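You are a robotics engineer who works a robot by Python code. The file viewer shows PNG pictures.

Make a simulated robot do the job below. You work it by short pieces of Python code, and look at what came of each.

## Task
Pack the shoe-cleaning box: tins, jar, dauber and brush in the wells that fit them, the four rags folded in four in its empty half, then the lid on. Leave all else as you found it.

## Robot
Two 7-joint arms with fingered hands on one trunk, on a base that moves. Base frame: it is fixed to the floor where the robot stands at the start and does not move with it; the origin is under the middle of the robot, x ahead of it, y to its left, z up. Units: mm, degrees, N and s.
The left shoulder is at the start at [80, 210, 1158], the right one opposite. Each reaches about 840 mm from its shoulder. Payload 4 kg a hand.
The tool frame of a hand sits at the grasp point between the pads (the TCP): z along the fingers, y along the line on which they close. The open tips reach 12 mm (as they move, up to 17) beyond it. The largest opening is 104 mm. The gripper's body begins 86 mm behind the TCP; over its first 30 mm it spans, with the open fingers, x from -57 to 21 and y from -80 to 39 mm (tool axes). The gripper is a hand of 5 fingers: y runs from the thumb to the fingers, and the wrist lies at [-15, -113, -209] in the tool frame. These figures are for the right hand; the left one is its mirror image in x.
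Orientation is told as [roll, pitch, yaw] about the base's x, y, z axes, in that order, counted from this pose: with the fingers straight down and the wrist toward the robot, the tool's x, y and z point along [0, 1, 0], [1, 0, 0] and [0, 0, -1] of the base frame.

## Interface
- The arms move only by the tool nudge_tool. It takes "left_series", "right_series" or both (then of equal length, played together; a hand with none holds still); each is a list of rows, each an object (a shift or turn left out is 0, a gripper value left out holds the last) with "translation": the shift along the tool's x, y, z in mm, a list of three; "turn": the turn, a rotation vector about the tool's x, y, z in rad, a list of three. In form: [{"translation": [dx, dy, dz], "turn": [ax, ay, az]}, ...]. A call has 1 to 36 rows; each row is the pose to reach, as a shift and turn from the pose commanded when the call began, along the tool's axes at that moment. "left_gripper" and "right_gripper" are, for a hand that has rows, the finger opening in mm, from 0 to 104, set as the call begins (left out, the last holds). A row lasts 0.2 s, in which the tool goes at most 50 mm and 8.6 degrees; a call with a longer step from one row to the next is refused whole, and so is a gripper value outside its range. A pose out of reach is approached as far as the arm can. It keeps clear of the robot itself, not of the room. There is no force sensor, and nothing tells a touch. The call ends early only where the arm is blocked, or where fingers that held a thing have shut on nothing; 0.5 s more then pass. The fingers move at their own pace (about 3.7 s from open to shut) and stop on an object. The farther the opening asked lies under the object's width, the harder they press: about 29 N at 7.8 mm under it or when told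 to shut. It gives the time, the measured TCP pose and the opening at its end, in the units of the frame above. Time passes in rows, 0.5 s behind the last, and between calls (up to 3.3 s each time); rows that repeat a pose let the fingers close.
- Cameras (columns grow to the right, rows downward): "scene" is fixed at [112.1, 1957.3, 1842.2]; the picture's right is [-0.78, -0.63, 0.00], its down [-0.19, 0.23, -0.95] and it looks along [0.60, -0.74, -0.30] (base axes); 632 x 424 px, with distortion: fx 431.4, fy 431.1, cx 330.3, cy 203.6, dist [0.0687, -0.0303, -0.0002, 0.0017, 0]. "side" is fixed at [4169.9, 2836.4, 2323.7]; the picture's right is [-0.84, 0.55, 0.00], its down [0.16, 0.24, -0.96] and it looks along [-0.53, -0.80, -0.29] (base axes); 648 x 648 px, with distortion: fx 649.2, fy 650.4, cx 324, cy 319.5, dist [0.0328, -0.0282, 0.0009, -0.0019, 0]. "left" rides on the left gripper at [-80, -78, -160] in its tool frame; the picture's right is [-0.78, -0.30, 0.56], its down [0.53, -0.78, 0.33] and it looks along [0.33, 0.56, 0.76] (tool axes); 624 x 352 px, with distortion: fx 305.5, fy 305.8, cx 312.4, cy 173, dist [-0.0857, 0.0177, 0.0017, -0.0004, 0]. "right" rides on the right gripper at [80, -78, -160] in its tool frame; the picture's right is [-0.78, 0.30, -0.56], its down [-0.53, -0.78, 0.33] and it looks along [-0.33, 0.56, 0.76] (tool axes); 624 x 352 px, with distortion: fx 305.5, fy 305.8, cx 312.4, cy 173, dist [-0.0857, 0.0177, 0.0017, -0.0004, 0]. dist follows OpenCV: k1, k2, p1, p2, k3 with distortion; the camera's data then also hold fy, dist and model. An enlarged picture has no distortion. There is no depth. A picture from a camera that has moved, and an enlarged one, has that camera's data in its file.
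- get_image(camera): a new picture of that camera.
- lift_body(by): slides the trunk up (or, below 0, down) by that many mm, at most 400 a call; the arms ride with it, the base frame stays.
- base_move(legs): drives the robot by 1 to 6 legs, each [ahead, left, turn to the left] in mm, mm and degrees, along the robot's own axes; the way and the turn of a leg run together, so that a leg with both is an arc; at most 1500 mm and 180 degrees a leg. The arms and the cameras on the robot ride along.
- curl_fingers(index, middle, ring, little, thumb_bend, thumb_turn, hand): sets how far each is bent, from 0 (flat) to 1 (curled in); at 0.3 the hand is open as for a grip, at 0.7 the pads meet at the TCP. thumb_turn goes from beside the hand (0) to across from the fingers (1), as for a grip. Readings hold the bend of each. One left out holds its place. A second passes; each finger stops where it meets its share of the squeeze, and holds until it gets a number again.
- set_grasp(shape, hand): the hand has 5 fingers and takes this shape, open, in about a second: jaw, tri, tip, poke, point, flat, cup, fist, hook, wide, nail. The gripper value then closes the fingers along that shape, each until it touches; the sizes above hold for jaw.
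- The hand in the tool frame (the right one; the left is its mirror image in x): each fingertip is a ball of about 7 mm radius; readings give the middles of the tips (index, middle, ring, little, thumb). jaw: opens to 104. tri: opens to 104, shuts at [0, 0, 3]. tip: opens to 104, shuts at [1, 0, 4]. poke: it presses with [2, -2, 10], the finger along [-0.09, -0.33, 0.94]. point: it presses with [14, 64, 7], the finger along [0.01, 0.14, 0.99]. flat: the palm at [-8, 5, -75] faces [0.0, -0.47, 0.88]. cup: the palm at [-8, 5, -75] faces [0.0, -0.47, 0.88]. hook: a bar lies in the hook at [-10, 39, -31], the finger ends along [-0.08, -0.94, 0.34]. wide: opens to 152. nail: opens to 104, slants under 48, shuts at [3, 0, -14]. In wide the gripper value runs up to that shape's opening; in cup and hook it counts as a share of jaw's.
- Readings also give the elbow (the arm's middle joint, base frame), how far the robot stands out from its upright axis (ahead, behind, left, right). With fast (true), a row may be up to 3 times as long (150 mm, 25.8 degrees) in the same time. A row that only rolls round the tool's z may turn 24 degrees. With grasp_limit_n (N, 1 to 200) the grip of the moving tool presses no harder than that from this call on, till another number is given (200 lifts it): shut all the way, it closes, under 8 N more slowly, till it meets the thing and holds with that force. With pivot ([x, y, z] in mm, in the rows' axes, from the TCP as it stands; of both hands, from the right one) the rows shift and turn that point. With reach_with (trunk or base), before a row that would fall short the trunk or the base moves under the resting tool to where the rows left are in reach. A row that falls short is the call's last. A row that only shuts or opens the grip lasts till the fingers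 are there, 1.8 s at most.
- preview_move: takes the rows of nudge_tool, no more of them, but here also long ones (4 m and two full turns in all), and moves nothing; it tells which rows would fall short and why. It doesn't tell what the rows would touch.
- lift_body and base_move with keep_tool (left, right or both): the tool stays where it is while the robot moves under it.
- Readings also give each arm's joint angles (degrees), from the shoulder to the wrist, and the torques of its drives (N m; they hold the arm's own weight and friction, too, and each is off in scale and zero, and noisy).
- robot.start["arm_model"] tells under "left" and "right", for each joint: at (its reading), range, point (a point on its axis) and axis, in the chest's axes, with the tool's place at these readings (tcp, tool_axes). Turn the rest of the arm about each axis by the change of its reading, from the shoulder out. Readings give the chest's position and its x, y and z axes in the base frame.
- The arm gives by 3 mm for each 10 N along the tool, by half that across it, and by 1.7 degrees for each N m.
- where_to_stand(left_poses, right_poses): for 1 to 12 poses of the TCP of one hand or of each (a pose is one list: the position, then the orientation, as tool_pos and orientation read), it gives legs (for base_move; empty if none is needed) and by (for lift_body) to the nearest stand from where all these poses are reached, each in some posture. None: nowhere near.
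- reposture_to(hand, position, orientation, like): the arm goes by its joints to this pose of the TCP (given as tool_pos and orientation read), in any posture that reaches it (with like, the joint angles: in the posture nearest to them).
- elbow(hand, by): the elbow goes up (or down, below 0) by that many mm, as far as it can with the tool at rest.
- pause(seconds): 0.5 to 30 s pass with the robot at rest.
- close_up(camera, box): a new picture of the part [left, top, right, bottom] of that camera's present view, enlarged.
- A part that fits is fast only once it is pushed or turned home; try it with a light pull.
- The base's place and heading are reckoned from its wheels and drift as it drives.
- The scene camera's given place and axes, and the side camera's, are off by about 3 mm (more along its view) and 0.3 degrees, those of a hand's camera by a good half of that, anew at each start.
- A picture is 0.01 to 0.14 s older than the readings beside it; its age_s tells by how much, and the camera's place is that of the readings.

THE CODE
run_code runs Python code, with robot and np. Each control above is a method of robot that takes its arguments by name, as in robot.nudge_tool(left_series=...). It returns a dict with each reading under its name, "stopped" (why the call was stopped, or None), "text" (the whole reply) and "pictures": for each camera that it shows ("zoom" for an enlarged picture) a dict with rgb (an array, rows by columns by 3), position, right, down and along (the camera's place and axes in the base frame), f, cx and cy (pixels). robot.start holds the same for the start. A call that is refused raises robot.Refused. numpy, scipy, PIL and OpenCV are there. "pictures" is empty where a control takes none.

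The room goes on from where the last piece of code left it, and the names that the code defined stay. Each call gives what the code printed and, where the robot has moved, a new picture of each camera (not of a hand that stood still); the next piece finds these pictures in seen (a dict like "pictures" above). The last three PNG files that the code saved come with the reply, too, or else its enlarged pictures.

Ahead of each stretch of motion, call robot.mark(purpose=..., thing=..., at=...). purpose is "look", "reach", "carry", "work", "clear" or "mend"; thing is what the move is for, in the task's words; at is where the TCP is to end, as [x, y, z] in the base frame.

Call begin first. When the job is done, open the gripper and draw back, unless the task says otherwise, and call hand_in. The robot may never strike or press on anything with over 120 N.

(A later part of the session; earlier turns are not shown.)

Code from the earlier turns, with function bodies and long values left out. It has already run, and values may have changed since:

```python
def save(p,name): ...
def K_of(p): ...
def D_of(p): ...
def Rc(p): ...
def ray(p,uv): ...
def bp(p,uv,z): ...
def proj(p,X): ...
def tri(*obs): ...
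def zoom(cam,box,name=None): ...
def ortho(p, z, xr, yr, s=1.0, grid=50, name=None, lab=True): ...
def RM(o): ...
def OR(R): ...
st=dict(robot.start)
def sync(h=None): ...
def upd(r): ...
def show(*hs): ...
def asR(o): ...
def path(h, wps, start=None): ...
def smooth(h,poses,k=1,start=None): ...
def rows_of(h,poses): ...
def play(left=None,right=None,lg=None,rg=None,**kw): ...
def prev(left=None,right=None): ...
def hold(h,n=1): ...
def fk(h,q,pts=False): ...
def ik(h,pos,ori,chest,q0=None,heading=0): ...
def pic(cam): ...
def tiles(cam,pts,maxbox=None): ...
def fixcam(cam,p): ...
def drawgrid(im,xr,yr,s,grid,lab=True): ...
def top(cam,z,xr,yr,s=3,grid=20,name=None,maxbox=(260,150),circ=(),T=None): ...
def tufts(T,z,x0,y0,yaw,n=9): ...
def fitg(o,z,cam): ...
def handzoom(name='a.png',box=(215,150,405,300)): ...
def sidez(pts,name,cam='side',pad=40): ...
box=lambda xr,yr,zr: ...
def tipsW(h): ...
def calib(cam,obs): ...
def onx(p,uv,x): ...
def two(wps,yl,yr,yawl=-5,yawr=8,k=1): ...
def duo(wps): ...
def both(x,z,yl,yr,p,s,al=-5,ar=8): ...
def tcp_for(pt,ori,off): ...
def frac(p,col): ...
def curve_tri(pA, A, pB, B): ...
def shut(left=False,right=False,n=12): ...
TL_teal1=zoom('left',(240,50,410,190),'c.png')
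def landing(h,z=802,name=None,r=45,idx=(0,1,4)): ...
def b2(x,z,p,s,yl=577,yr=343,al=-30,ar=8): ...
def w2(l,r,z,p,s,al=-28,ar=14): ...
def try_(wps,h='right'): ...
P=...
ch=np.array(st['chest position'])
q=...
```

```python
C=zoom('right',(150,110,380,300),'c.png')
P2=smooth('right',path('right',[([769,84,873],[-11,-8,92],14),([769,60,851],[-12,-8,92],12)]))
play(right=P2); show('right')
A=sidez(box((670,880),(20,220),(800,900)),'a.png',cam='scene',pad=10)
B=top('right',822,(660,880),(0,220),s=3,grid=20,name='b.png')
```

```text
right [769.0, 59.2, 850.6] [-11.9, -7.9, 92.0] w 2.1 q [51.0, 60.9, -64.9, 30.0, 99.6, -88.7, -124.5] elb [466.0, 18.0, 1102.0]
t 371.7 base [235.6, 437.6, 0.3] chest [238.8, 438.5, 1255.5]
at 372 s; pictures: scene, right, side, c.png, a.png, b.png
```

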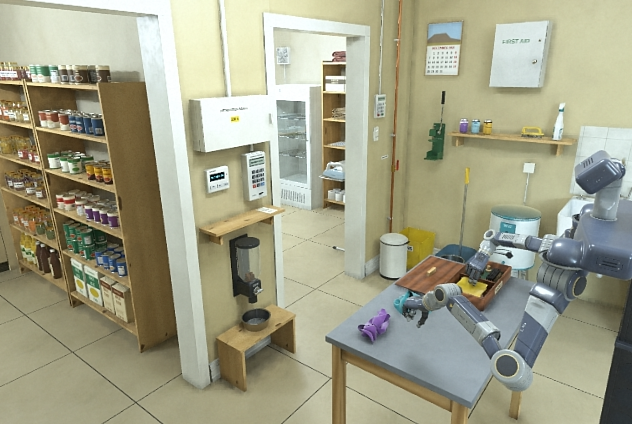

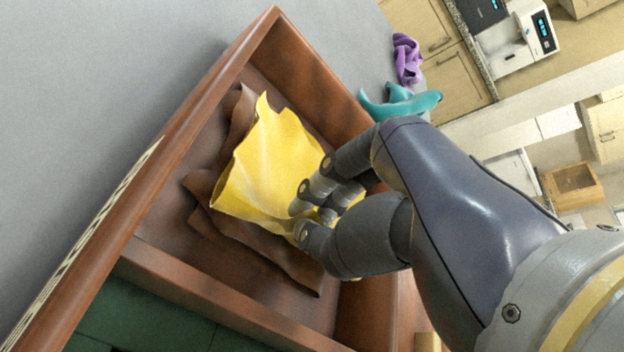

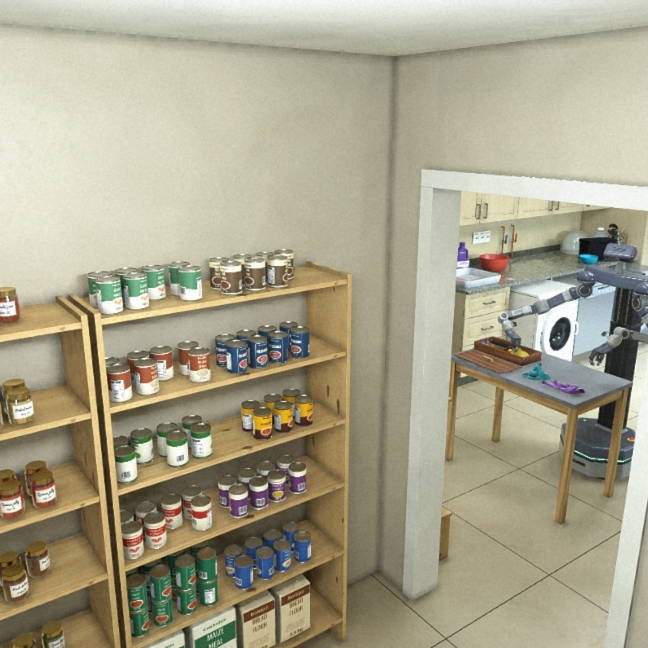

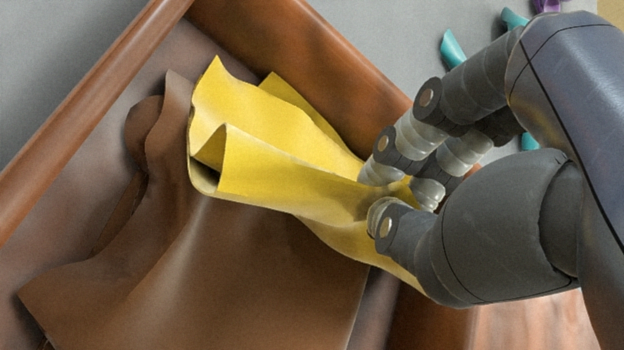

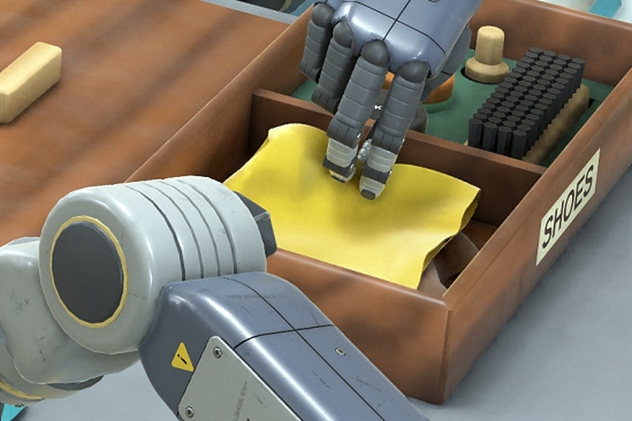

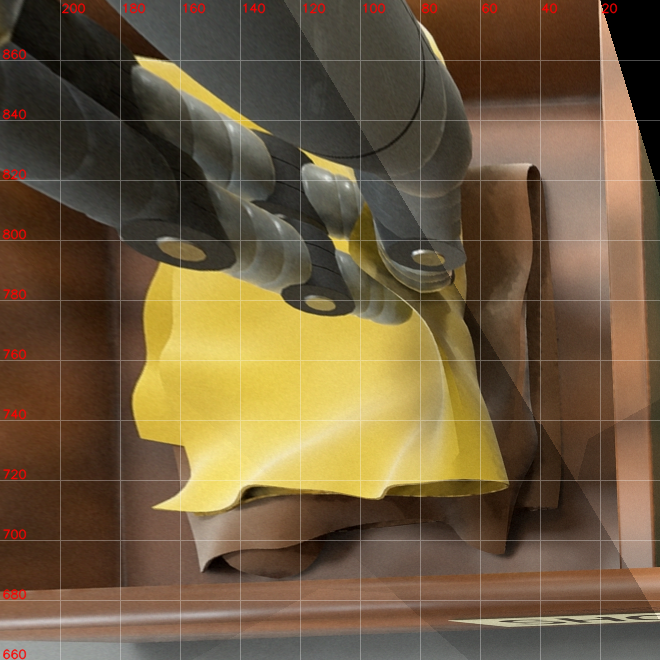

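```python
play(right=path('right',[([765,47,838],[-13,-7,92],9)])); show('right')
robot.mark(purpose='clear',thing='yellow rag',at=[765,60,920])
play(right=hold('right',1),rg=24); show('right')
play(right=smooth('right',path('right',[([765,47,875],None,14),([765,75,925],[-10,-5,70],22)]))); show('right')
A=sidez(box((670,880),(0,220),(800,880)),'a.png',cam='scene',pad=10)
B=top('right',825,(660,880),(0,220),s=3,grid=20,name='b.png')
S=sidez(box((670,880),(0,220),(800,880)),'c.png',cam='side',pad=10)
```

```text
right [765.2, 47.4, 838.1] [-13.0, -7.1, 92.1] w 2.1 q [51.2, 60.4, -64.6, 27.6, 98.9, -88.1, -128.1] elb [464.0, 19.0, 1100.0]
t 373.2 base [235.6, 437.6, 0.3] chest [238.8, 438.5, 1255.5]
right [765.1, 47.2, 838.1] [-13.0, -7.1, 92.1] w 25.6 q [51.2, 60.4, -64.6, 27.5, 98.9, -88.1, -128.2] elb [464.0, 19.0, 1100.0]
t 374.4 base [235.6, 437.6, 0.3] chest [238.8, 438.5, 1255.5]
right [764.9, 75.1, 925.2] [-10.2, -4.9, 69.8] w 25.6 q [67.4, 59.5, -70.1, 65.4, 94.1, -76.3, -85.0] elb [398.0, -13.0, 1096.0]
t 376.2 base [235.6, 437.6, 0.3] chest [238.5, 438.5, 1254.5]
at 376 s; pictures: scene, right, side, a.png, b.png, c.png
```

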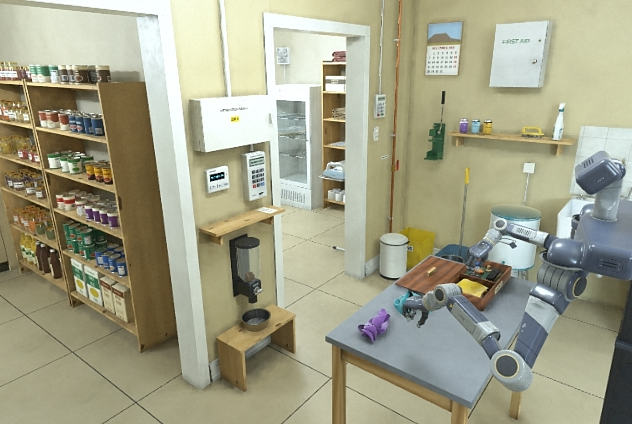

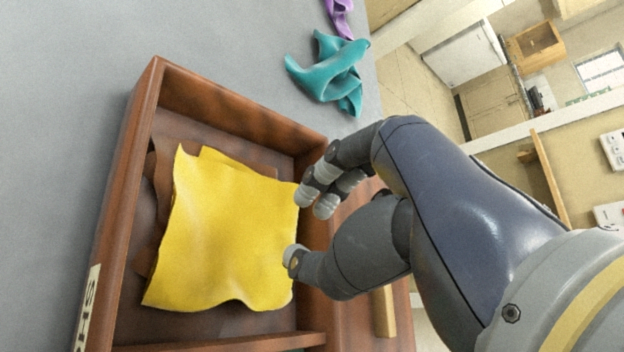

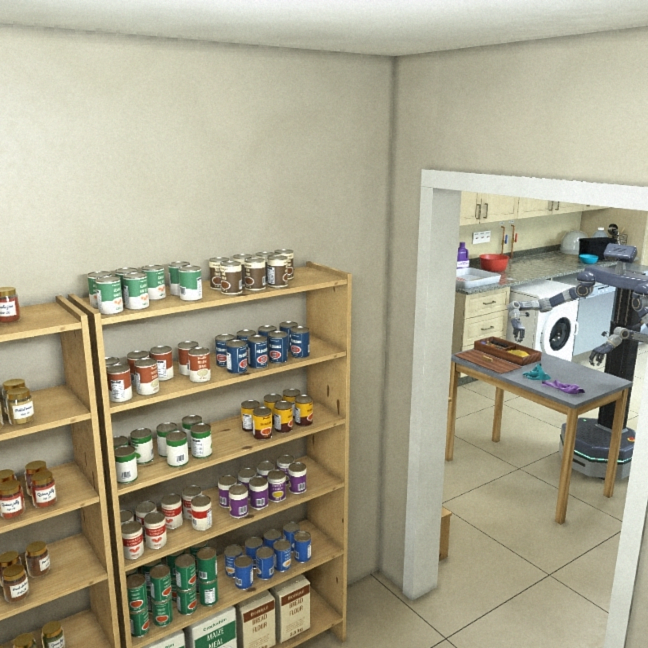

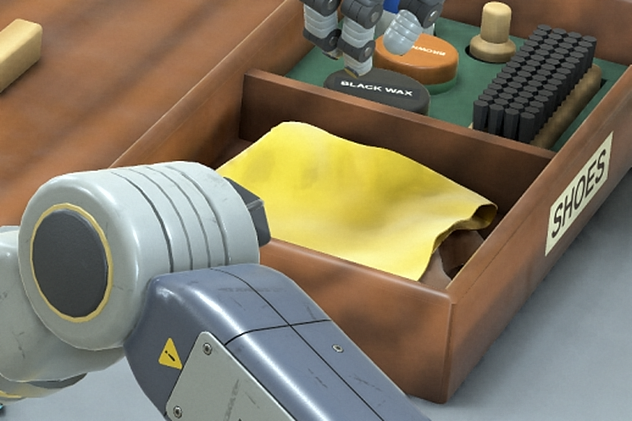

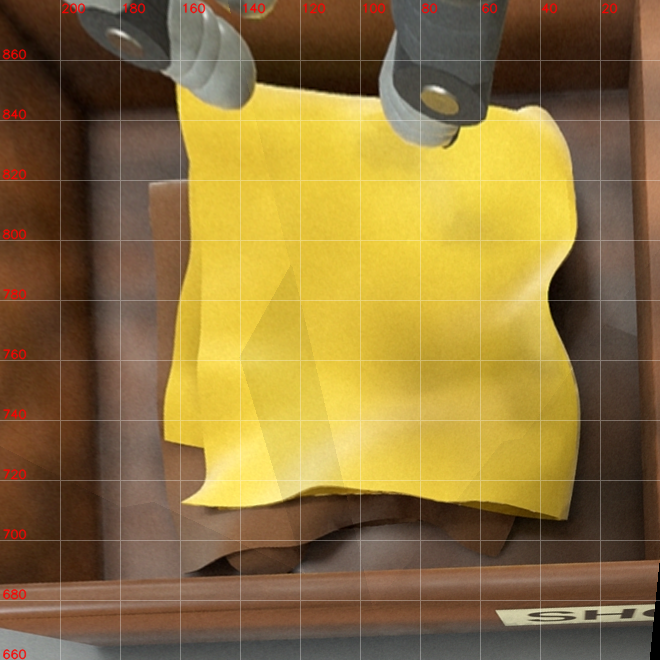

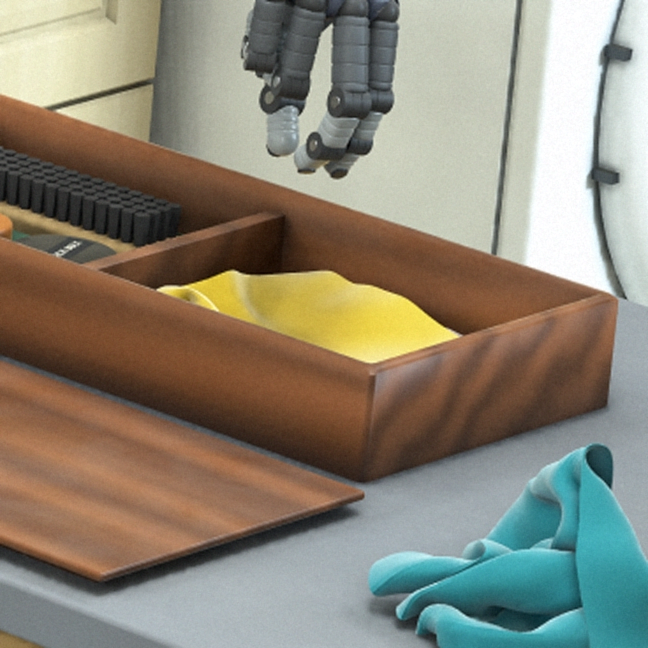

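```python
B=sidez(box((835,1040),(290,480),(800,865)),'a.png',cam='side',pad=10)
def hz(cam,pts,name=None,pad=6):
    p=pic(cam); uv=proj(p,pts); uv=uv[uv[:,0]>-1e3]; H,W=p['rgb'].shape[:2]
    b=np.clip(np.r_[uv.min(0)-pad,uv.max(0)+pad],0,[W,H,W,H]); return zoom(cam,b,name)
R1=hz('right',box((835,1040),(290,480),(800,840)),'b.png')
save(TL_teal1,'c.png')
```

```text
at 376 s; pictures: a.png, b.png, c.png
```

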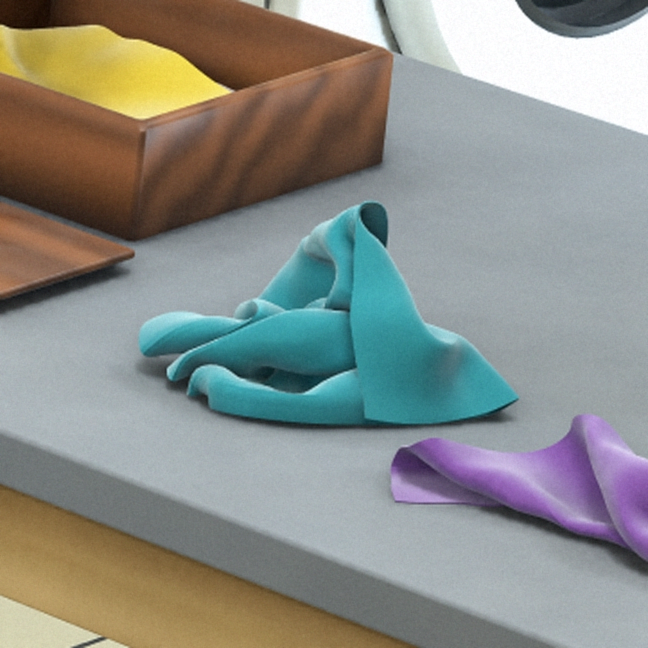

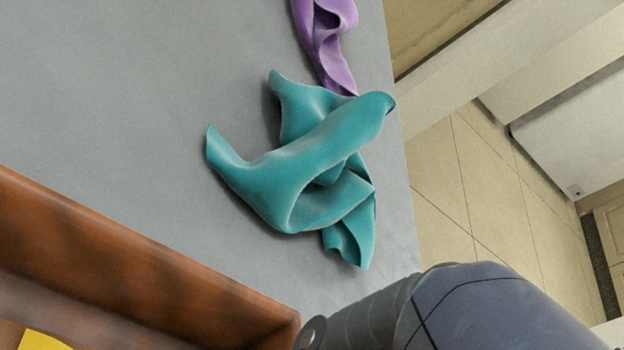

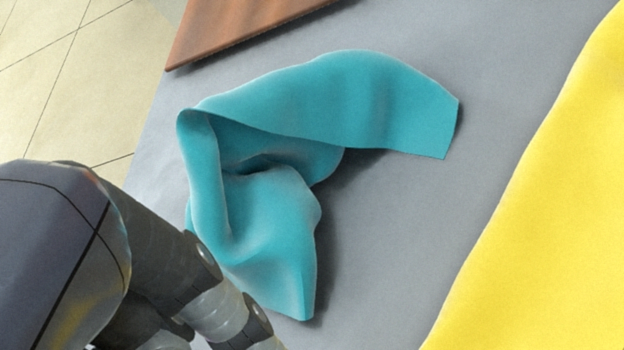

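```python
A=sidez(box((835,1040),(290,480),(800,865)),'a.png',cam='scene',pad=10)
L1=hz('left',box((835,1040),(290,480),(800,860)),'b.png')
print('T2 on table',bp(B,(365,420),801).round(1),'tip',bp(B,(518,401),801).round(1))
print('peak',tri((B,(368,203)),(R1,(385,97))), tri((B,(368,203)),(TL_teal1,(185,111))))
```

```text
T2 on table [953.6 424.9 801. ] tip [873.5 449.3 801. ]
peak (array([920.7, 390.1, 892.5]), [0.4, 0.4]) (array([927.9, 395.5, 894.9]), [0.7, 0.7])
at 376 s; pictures: a.png, b.png
```

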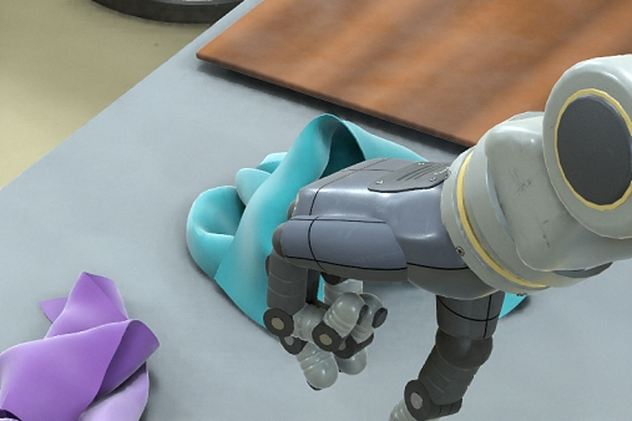

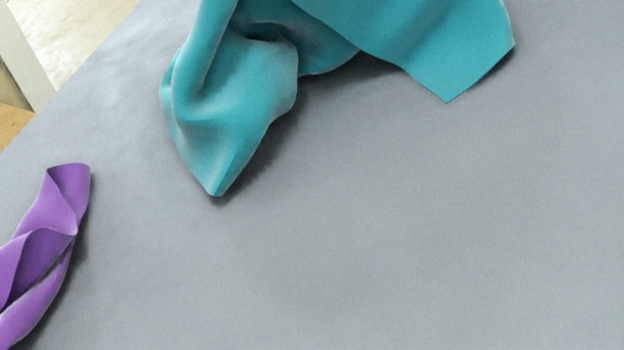

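```python
print('T2',tri((B,(365,420)),(A,(215,281))))
print('tip',tri((B,(518,401)),(L1,(215,197))))
print('T1',bp(L1,(446,103),801.5).round(1),bp(L1,(514,45),801.5).round(1),bp(L1,(403,69),803).round(1))
```

```text
T2 (array([966.6, 436.3, 804.8]), [2.9, 2.9])
tip (array([895.8, 465.7, 811.1]), [0.3, 0.3])
T1 [844.3 377.2 801.5] [842.2 341.7 801.5] [876.4 364.1 803. ]
at 376 s; pictures: none, as the robot has not moved
```

```python
robot.mark(purpose='reach',thing='teal rag',at=[858,364,812])
P=smooth('right',path('right',[([800,250,920],[-4,-6,20],38),([838,362,872],[0,-6,-25],28)]))
play(right=P,rg=30); show('right')
R2=hz('right',box((825,930),(300,400),(800,850)),'a.png')
im=top('right',802,(820,940),(290,410),s=5,grid=10,name='b.png')
L2=hz('left',box((825,930),(300,400),(800,850)),'c.png')
```

```text
right [837.6, 362.9, 873.0] [0.0, -6.2, -24.9] w 30.8 q [10.4, 44.8, -63.8, 70.9, -2.2, -80.9, 75.1] elb [515.0, 175.0, 1036.0]
t 379.3 base [235.6, 437.6, 0.3] chest [238.9, 439.7, 1254.9]
at 379 s; pictures: scene, right, side, a.png, b.png, c.png
```

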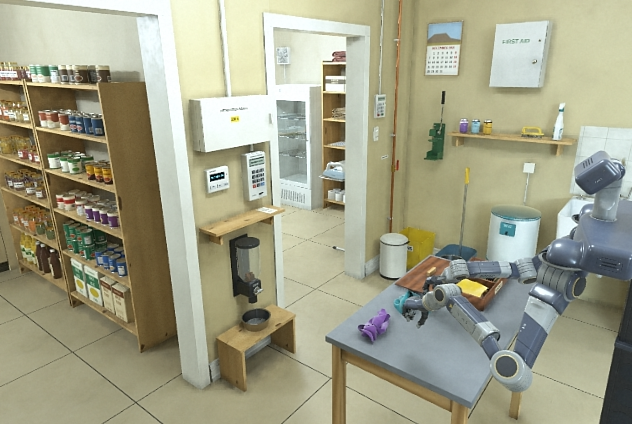

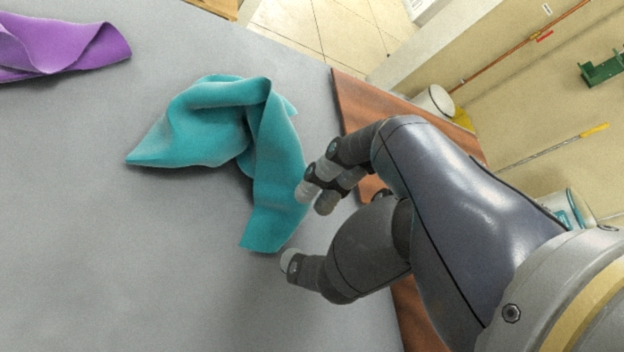

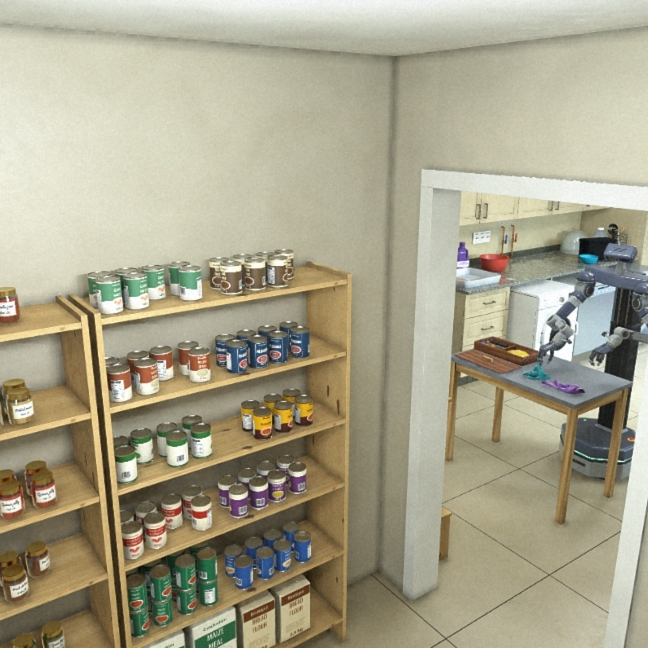

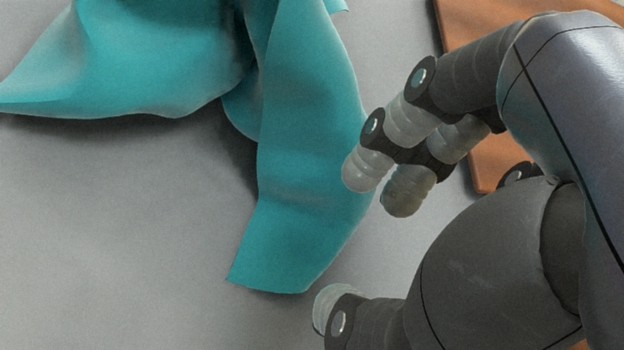

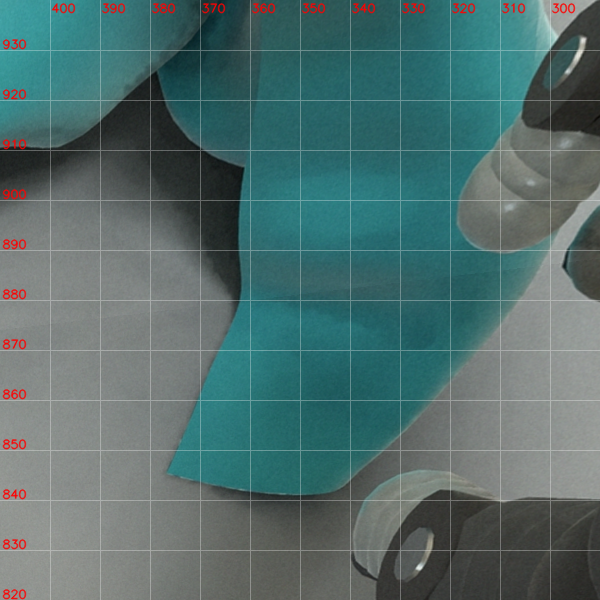

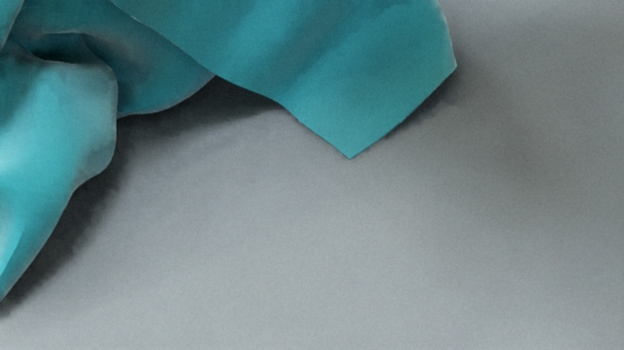

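```python
play(right=smooth('right',path('right',[([866,352,836],[0,-2.2,-24],22),([867.5,351.5,816],None,12),([867.5,351.5,806.5],None,10)]))); show('right')
print(np.round(tipsW('right'),1)[[0,1,4]],st['right_fingertips'])
a=zoom('right',(220,150,390,310),'a.png')
L2=hz('left',box((825,930),(300,400),(800,850)),'c.png')
```

```text
right off by 6.6 [0.1 2.1 6.3]
right [867.6, 353.6, 812.8] [0.1, -2.3, -23.7] w 31.5 q [6.2, 46.3, -60.6, 53.4, 1.8, -67.0, 72.8] elb [524.0, 190.0, 1041.0]
t 381.0 base [235.6, 437.6, 0.3] chest [236.9, 440.2, 1255.1]
[[892.1 353.3 809.7]
 [884.  336.8 808.9]
 [846.5 362.2 809.8]] [[9.6, 22.4, 4.0], [-8.8, 21.6, 4.8], [-24.5, -6.8, -54.8], [-36.0, -8.6, -62.0], [-0.6, -22.9, 2.1]]
at 381 s; pictures: scene, right, side, a.png, c.png
```

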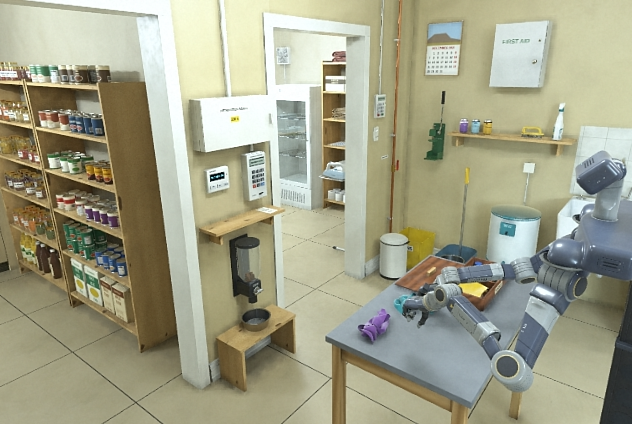

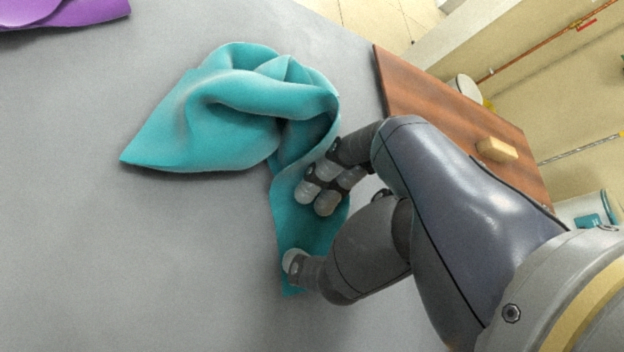

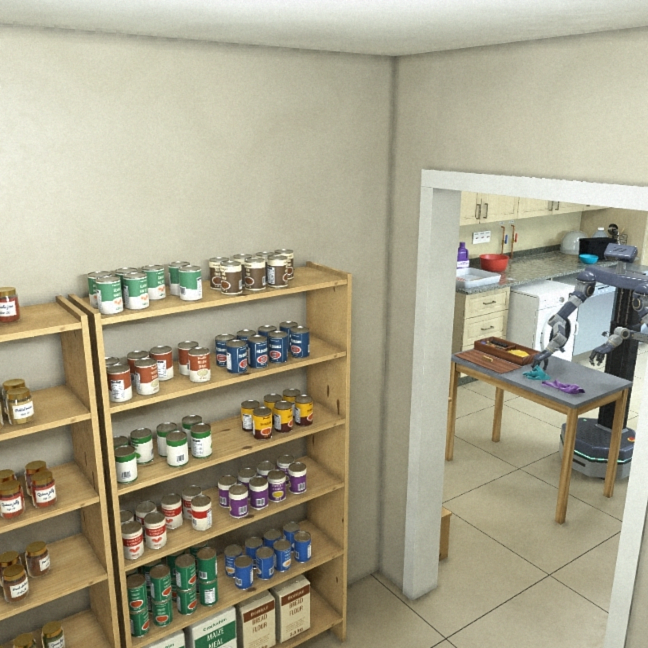

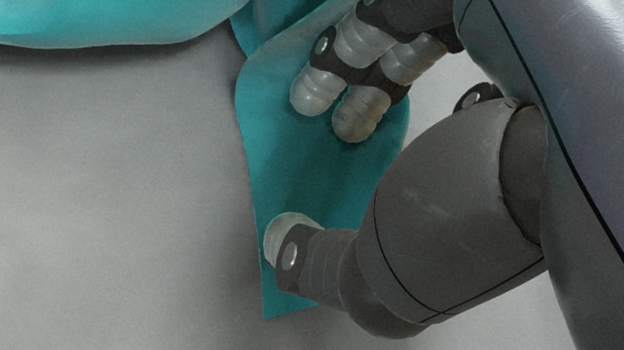

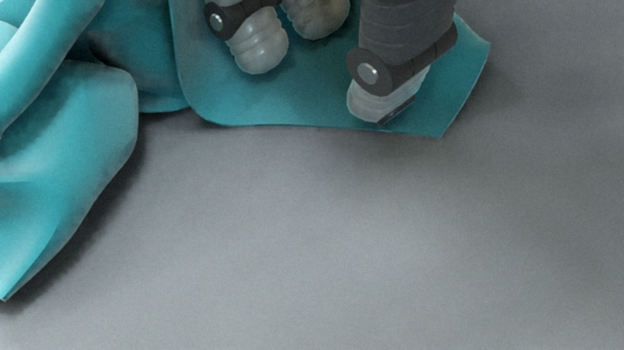

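```python
play(right=path('right',[([866,352,817],None,11),([852,357,817],None,15),([851.5,356.5,806.5],[0,-2.4,-20],11)])); show('right')
print(np.round(tipsW('right'),1)[[0,1,4]],st['right_fingertips'])
a=zoom('right',(220,150,390,310),'a.png')
L2=hz('left',box((815,920),(300,400),(800,850)),'c.png')
```

```text
right off by 6.8 [0.3 3.  6.1]
right [851.8, 359.5, 812.6] [0.2, -2.4, -20.0] w 32.1 q [9.7, 44.0, -63.6, 59.1, 1.7, -67.1, 71.0] elb [513.0, 179.0, 1033.0]
t 382.0 base [235.6, 437.6, 0.3] chest [237.2, 440.3, 1255.4]
[[876.3 360.8 809.6]
 [869.3 343.8 808.7]
 [830.3 367.6 809.2]] [[9.6, 22.4, 4.0], [-8.8, 21.6, 4.8], [-24.5, -6.8, -54.8], [-36.0, -8.6, -62.0], [0.3, -23.1, 2.4]]
at 382 s; pictures: scene, right, side, a.png, c.png
```

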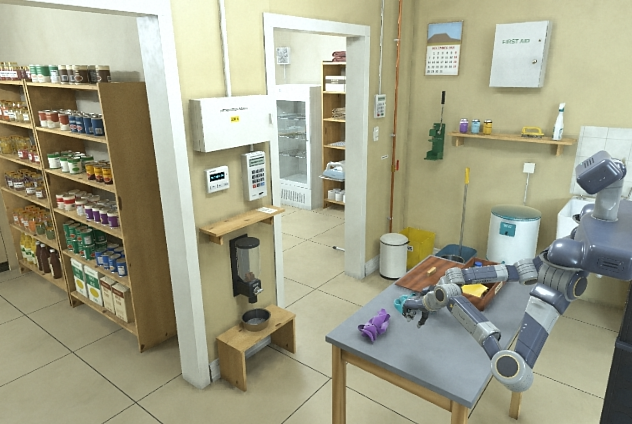

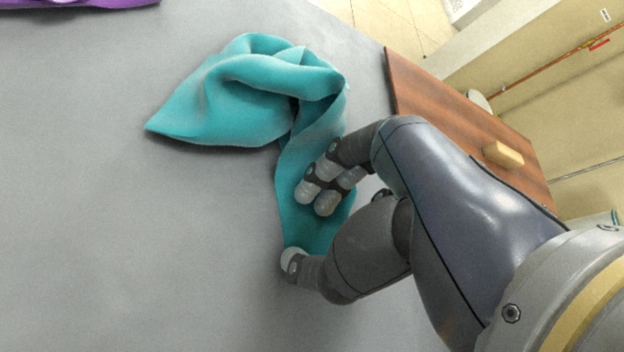

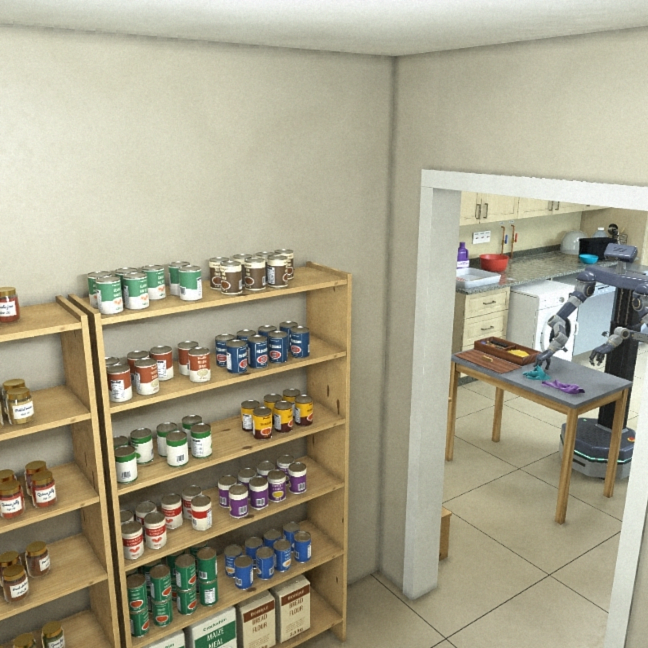

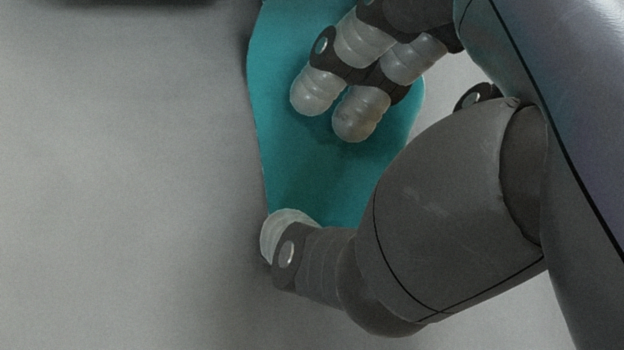

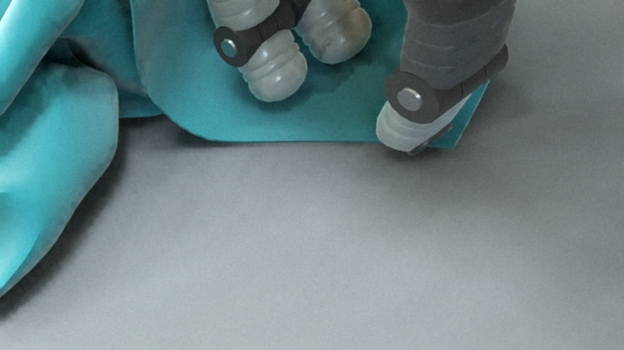

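```python
play(right=path('right',[([851,358,816.5],None,11),([848,348.5,816],None,15),([848,346.5,806.5],[0,-2.4,-17],11)])); show('right')
print(np.round(tipsW('right'),1)[[0,1,4]],st['right_fingertips'])
a=zoom('right',(220,150,390,310))
L2=hz('left',box((810,915),(300,400),(800,850)),'c.png')
save(a,'a.png')
```

```text
STOPPED: stopped in row 3 (right hand): the held thing left the tool; the commanded pose is now the measured one
right off by 7.2 [0.5 2.3 6.8]
time_s: 383.3
left_tool_pos: [760.8, 665.3, 939.6]
left_orientation: [-0.2, -10.0, -14.9]
left_width: 27.6
left_shape: tri
left_bend: [0.6, 0.6, 0.95, 0.96, 0.59, 1.0]
left_fingertips: [[-7.1, 19.2, 3.9], [8.7, 19.9, 3.8], [25.5, -6.0, -55.8], [37.6, -7.9, -62.7], [0.3, -21.6, 3.7]]
left_joint angles: [70.6, 44.9, -84.4, 104.2, 37.3, -57.6, 12.2]
left_joint torques: [0.23, 7.91, 2.99, 4.25, -0.16, 0.86, 0.07]
left_elbow: [365.0, 855.0, 1041.0]
right_tool_pos: [848.5, 348.8, 813.3]
right_orientation: [0.0, -2.3, -17.6]
right_width: 30.8
right_shape: tri
right_bend: [0.58, 0.59, 0.95, 0.96, 0.58
right [848.5, 348.8, 813.3] [0.0, -2.3, -17.6] w 30.8 q [13.2, 42.5, -64.3, 62.3, 1.8, -66.3, 67.1] elb [504.0, 168.0, 1028.0]
t 383.3 base [235.6, 437.6, 0.3] chest [239.0, 439.8, 1255.2]
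[[872.9 351.1 810.2]
 [866.6 333.8 809.4]
 [827.8 354.7 810.2]] [[9.6, 22.4, 4.0], [-8.8, 21.6, 4.8], [-24.5, -6.8, -54.8], [-36.3, -9.0, -61.4], [-0.6, -21.6, 2.2]]
at 383 s; pictures: scene, right, side, c.png, a.png
```

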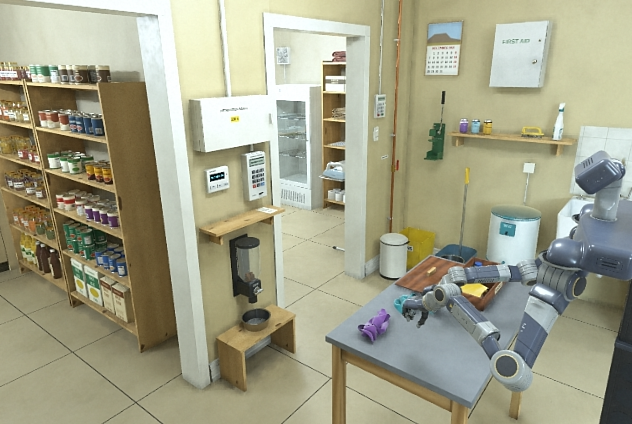

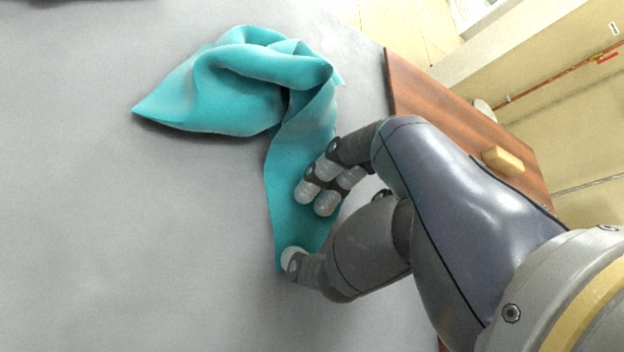

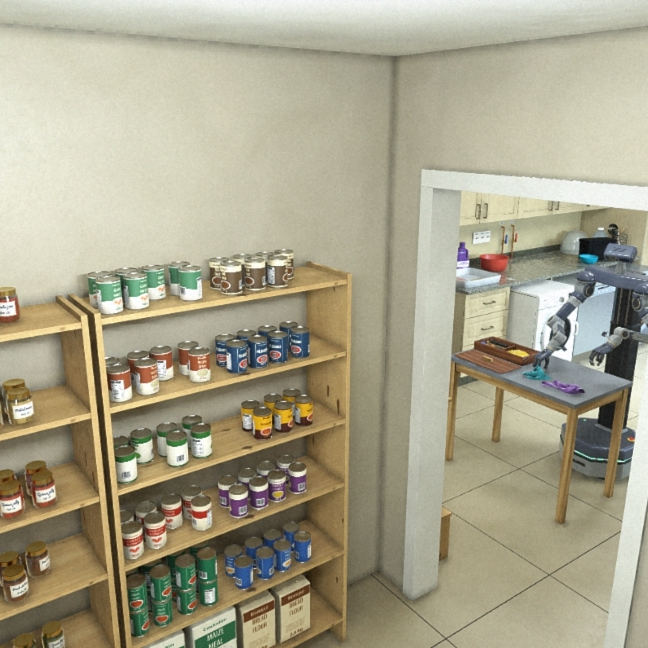

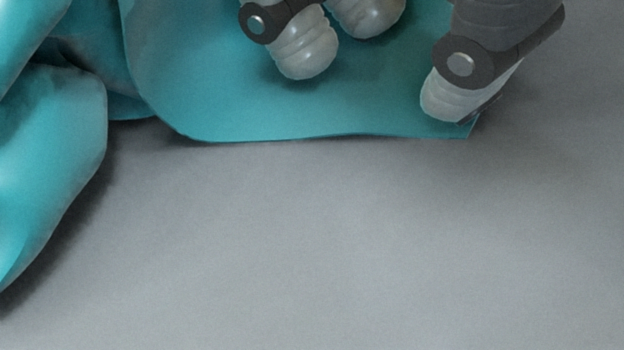

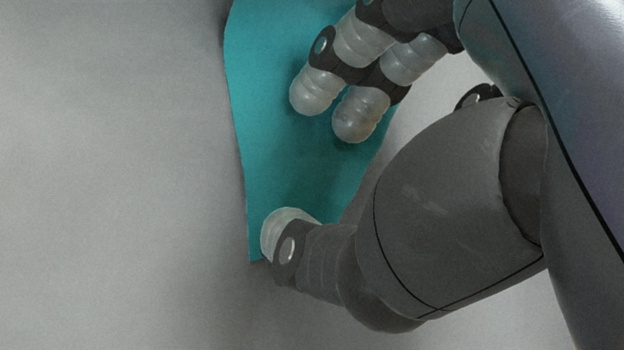

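```python
play(right=path('right',[([848.5,347,807],[0,-2.2,-17.6],10)])); print(np.round(tipsW('right'),1)[[0,1,4]])
play(right=hold('right',1),rg=0,grasp_limit_n=20); show('right'); print(np.round(tipsW('right'),1)[[0,1,4]],st['right_fingertips'])
a=zoom('right',(220,150,390,310),'a.png')
L2=hz('left',box((810,915),(300,400),(800,850)),'c.png')
```

```text
right off by 6.1 [0.4 1.4 5.9]
[[873.3 350.7 809.8]
 [867.  333.4 808.9]
 [827.  355.  809.6]]
right off by 6.0 [0.4 1.5 5.8]
right [848.9, 348.5, 812.8] [0.1, -2.5, -17.5] w 0.0 q [13.1, 42.5, -64.1, 61.7, 1.7, -65.6, 67.0] elb [504.0, 168.0, 1028.0]
t 386.9 base [235.6, 437.6, 0.3] chest [236.7, 440.2, 1255.2]
[[850.9 357.3 809.9]
 [845.7 340.6 808.5]
 [845.  349.4 808.6]] [[9.0, -0.9, 2.9], [-8.5, -0.9, 4.3], [-24.0, -6.4, -61.3], [-35.5, -8.1, -66.5], [-0.3, -4.2, 4.0]]
at 387 s; pictures: scene, right, side, a.png, c.png
```

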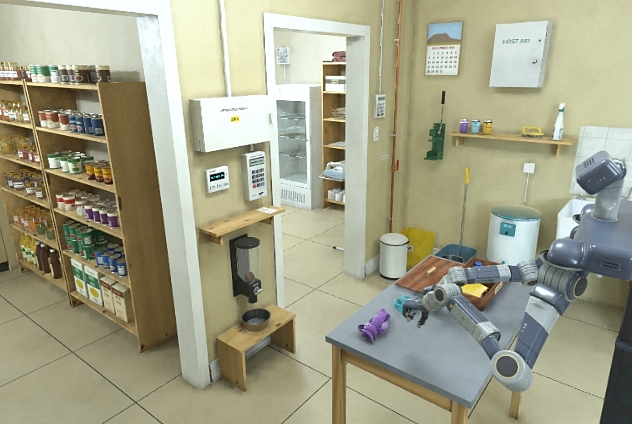

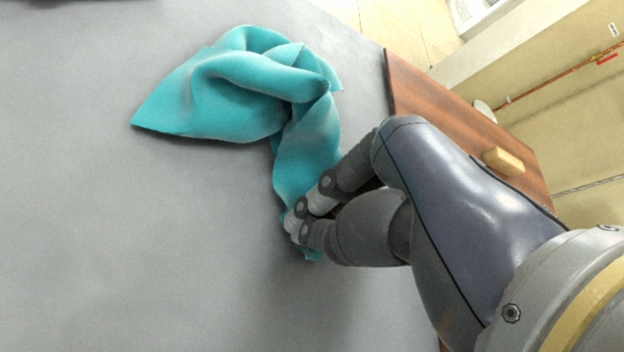

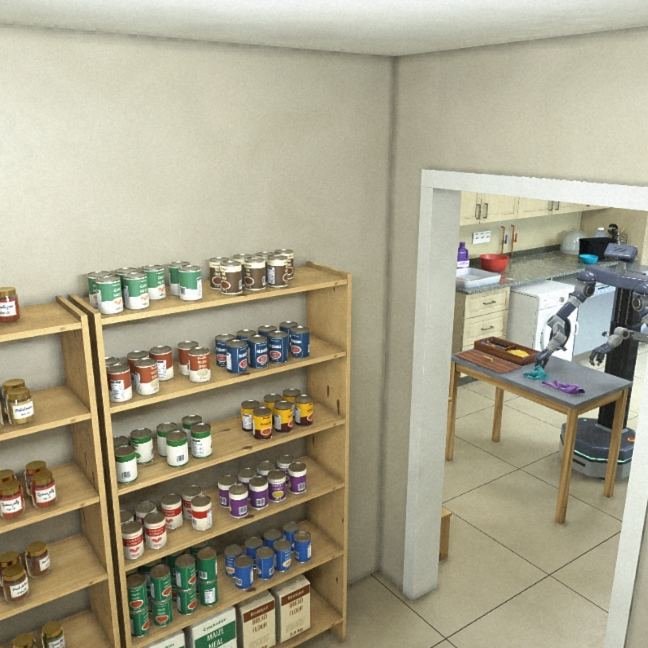

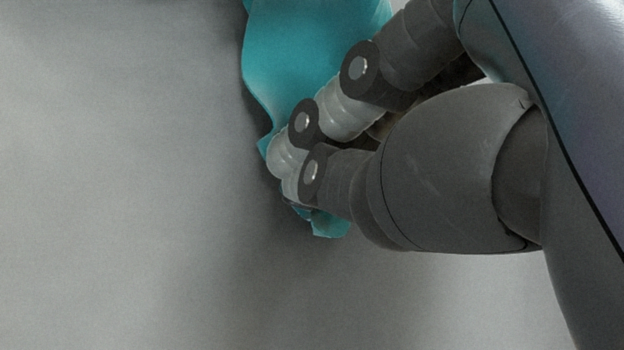

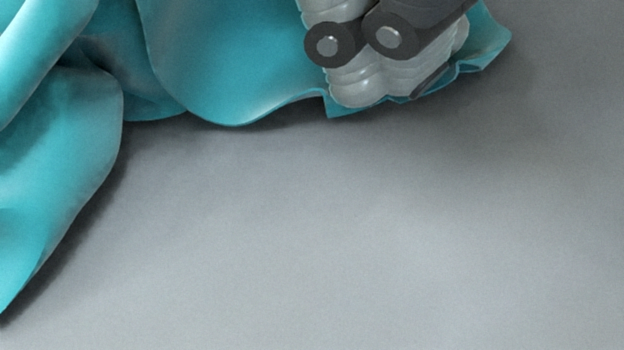

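```python
robot.mark(purpose='work',thing='teal rag',at=[740,440,1150])
play(right=path('right',[([846,350,855],[0,-5,-15],13)]),grasp_limit_n=14); show('right'); print(st['right_fingertips'])
a=zoom('right',(200,130,390,320),'a.png')
B=sidez(box((815,1000),(300,470),(800,890)),'b.png',cam='side',pad=10)
L2=hz('left',box((810,915),(300,400),(800,870)),'c.png')
```

```text
right [846.2, 349.6, 853.7] [0.1, -5.2, -15.1] w 0.0 q [16.3, 42.2, -64.3, 70.9, 0.2, -70.1, 63.6] elb [499.0, 158.0, 1027.0]
t 389.2 base [235.6, 437.6, 0.3] chest [238.9, 439.8, 1255.2]
[[8.7, 0.9, 4.0], [-8.7, 2.6, 2.9], [-24.6, -6.6, -59.3], [-36.8, -8.0, -65.4], [0.1, -5.4, 3.1]]
at 390 s; pictures: scene, right, side, a.png, b.png, c.png
```

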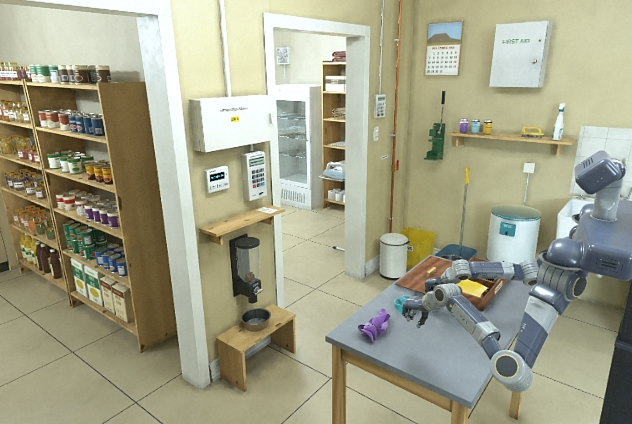

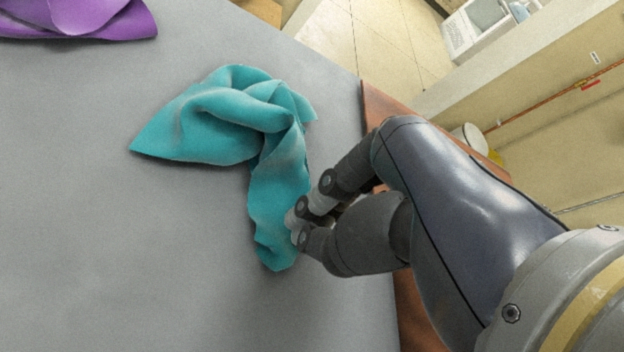

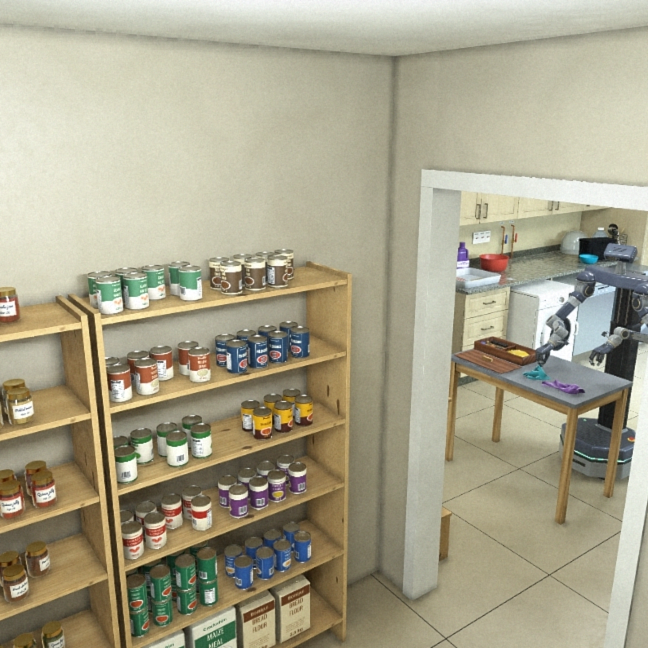

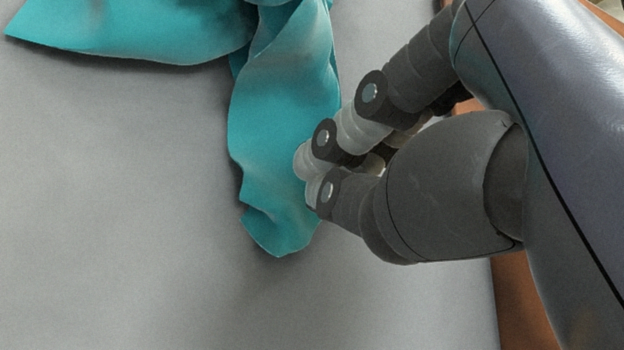

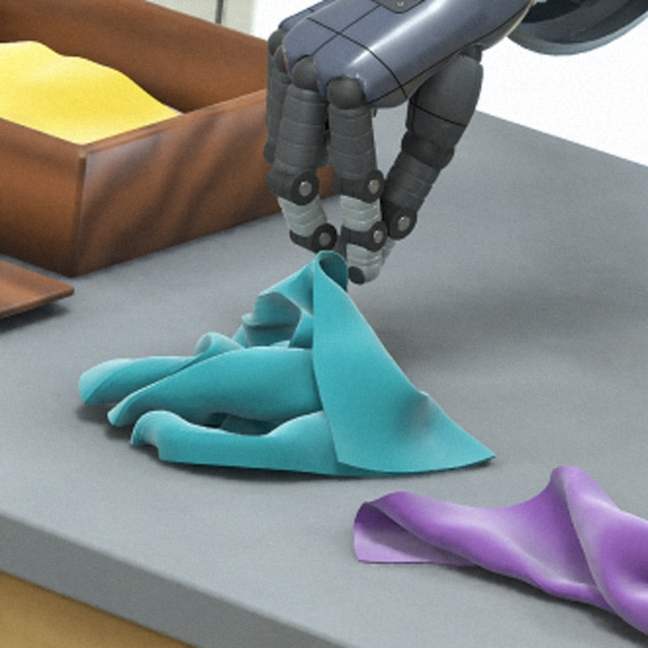

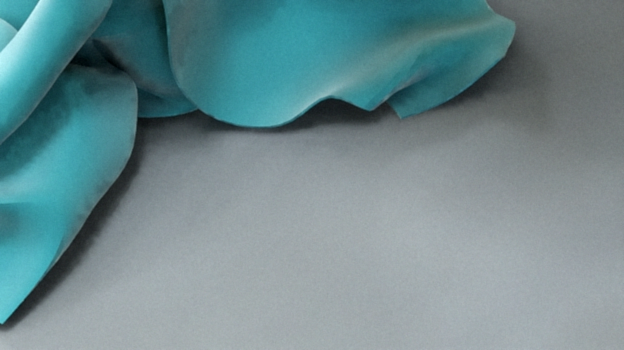

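```python
a=top('right',804,(815,915),(300,400),s=5,grid=10); b=top('left',804,(815,915),(300,400),s=5,grid=10); save(np.hstack([a,b]),'a.png')
Rz=zoom('right',(235,185,320,285),'b.png'); Lz=hz('left',box((825,885),(325,375),(800,820)),'c.png')
```

```text
at 390 s; pictures: a.png, b.png, c.png
```

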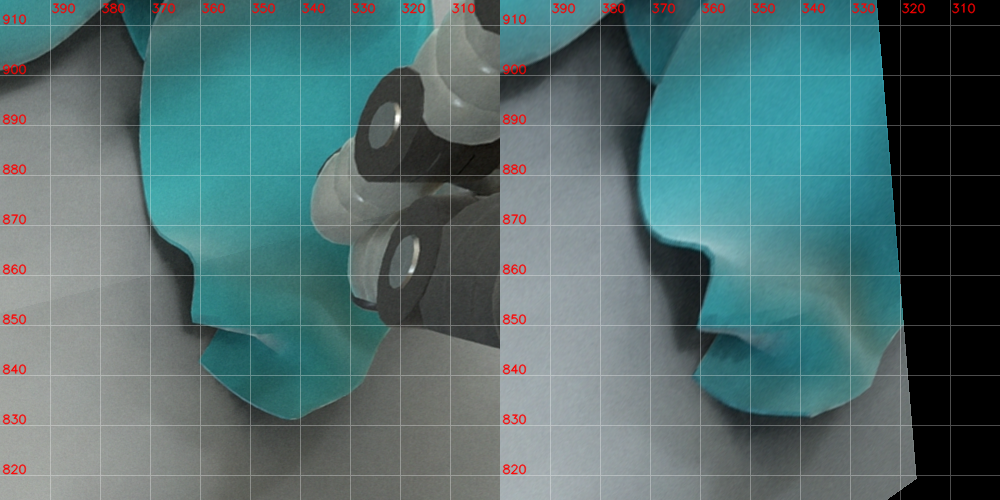

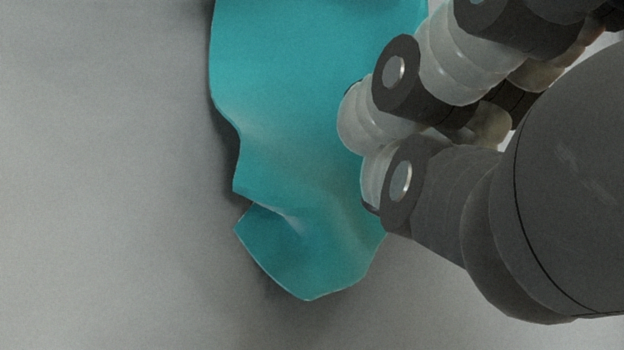

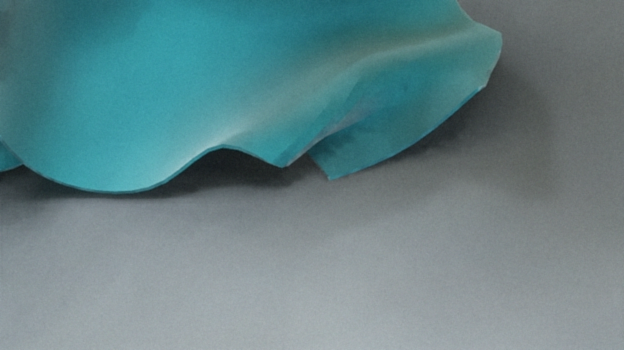

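```python
robot.mark(purpose='mend',thing='teal rag',at=[848,355,812])
P=path('right',[([847,353,850],[0,-4,40],20),([847.5,354,830],[0,-3.5,85],20)])
play(right=P,rg=25); show('right'); print(st['right_fingertips'])
landing('right',z=805,name='a.png',r=45)
```

```text
right [848.6, 353.0, 828.5] [-0.1, -3.6, 84.8] w 24.5 q [12.8, 61.0, -62.9, 25.1, 96.6, -67.8, -88.8] elb [565.0, 156.0, 1102.0]
t 392.9 base [235.6, 437.6, 0.3] chest [239.6, 439.9, 1254.9]
[[9.4, 19.0, 4.2], [-9.8, 19.9, 4.1], [-24.5, -6.8, -55.0], [-37.1, -8.3, -62.3], [0.3, -21.2, 3.2]]
at 393 s; pictures: scene, right, side, a.png
```

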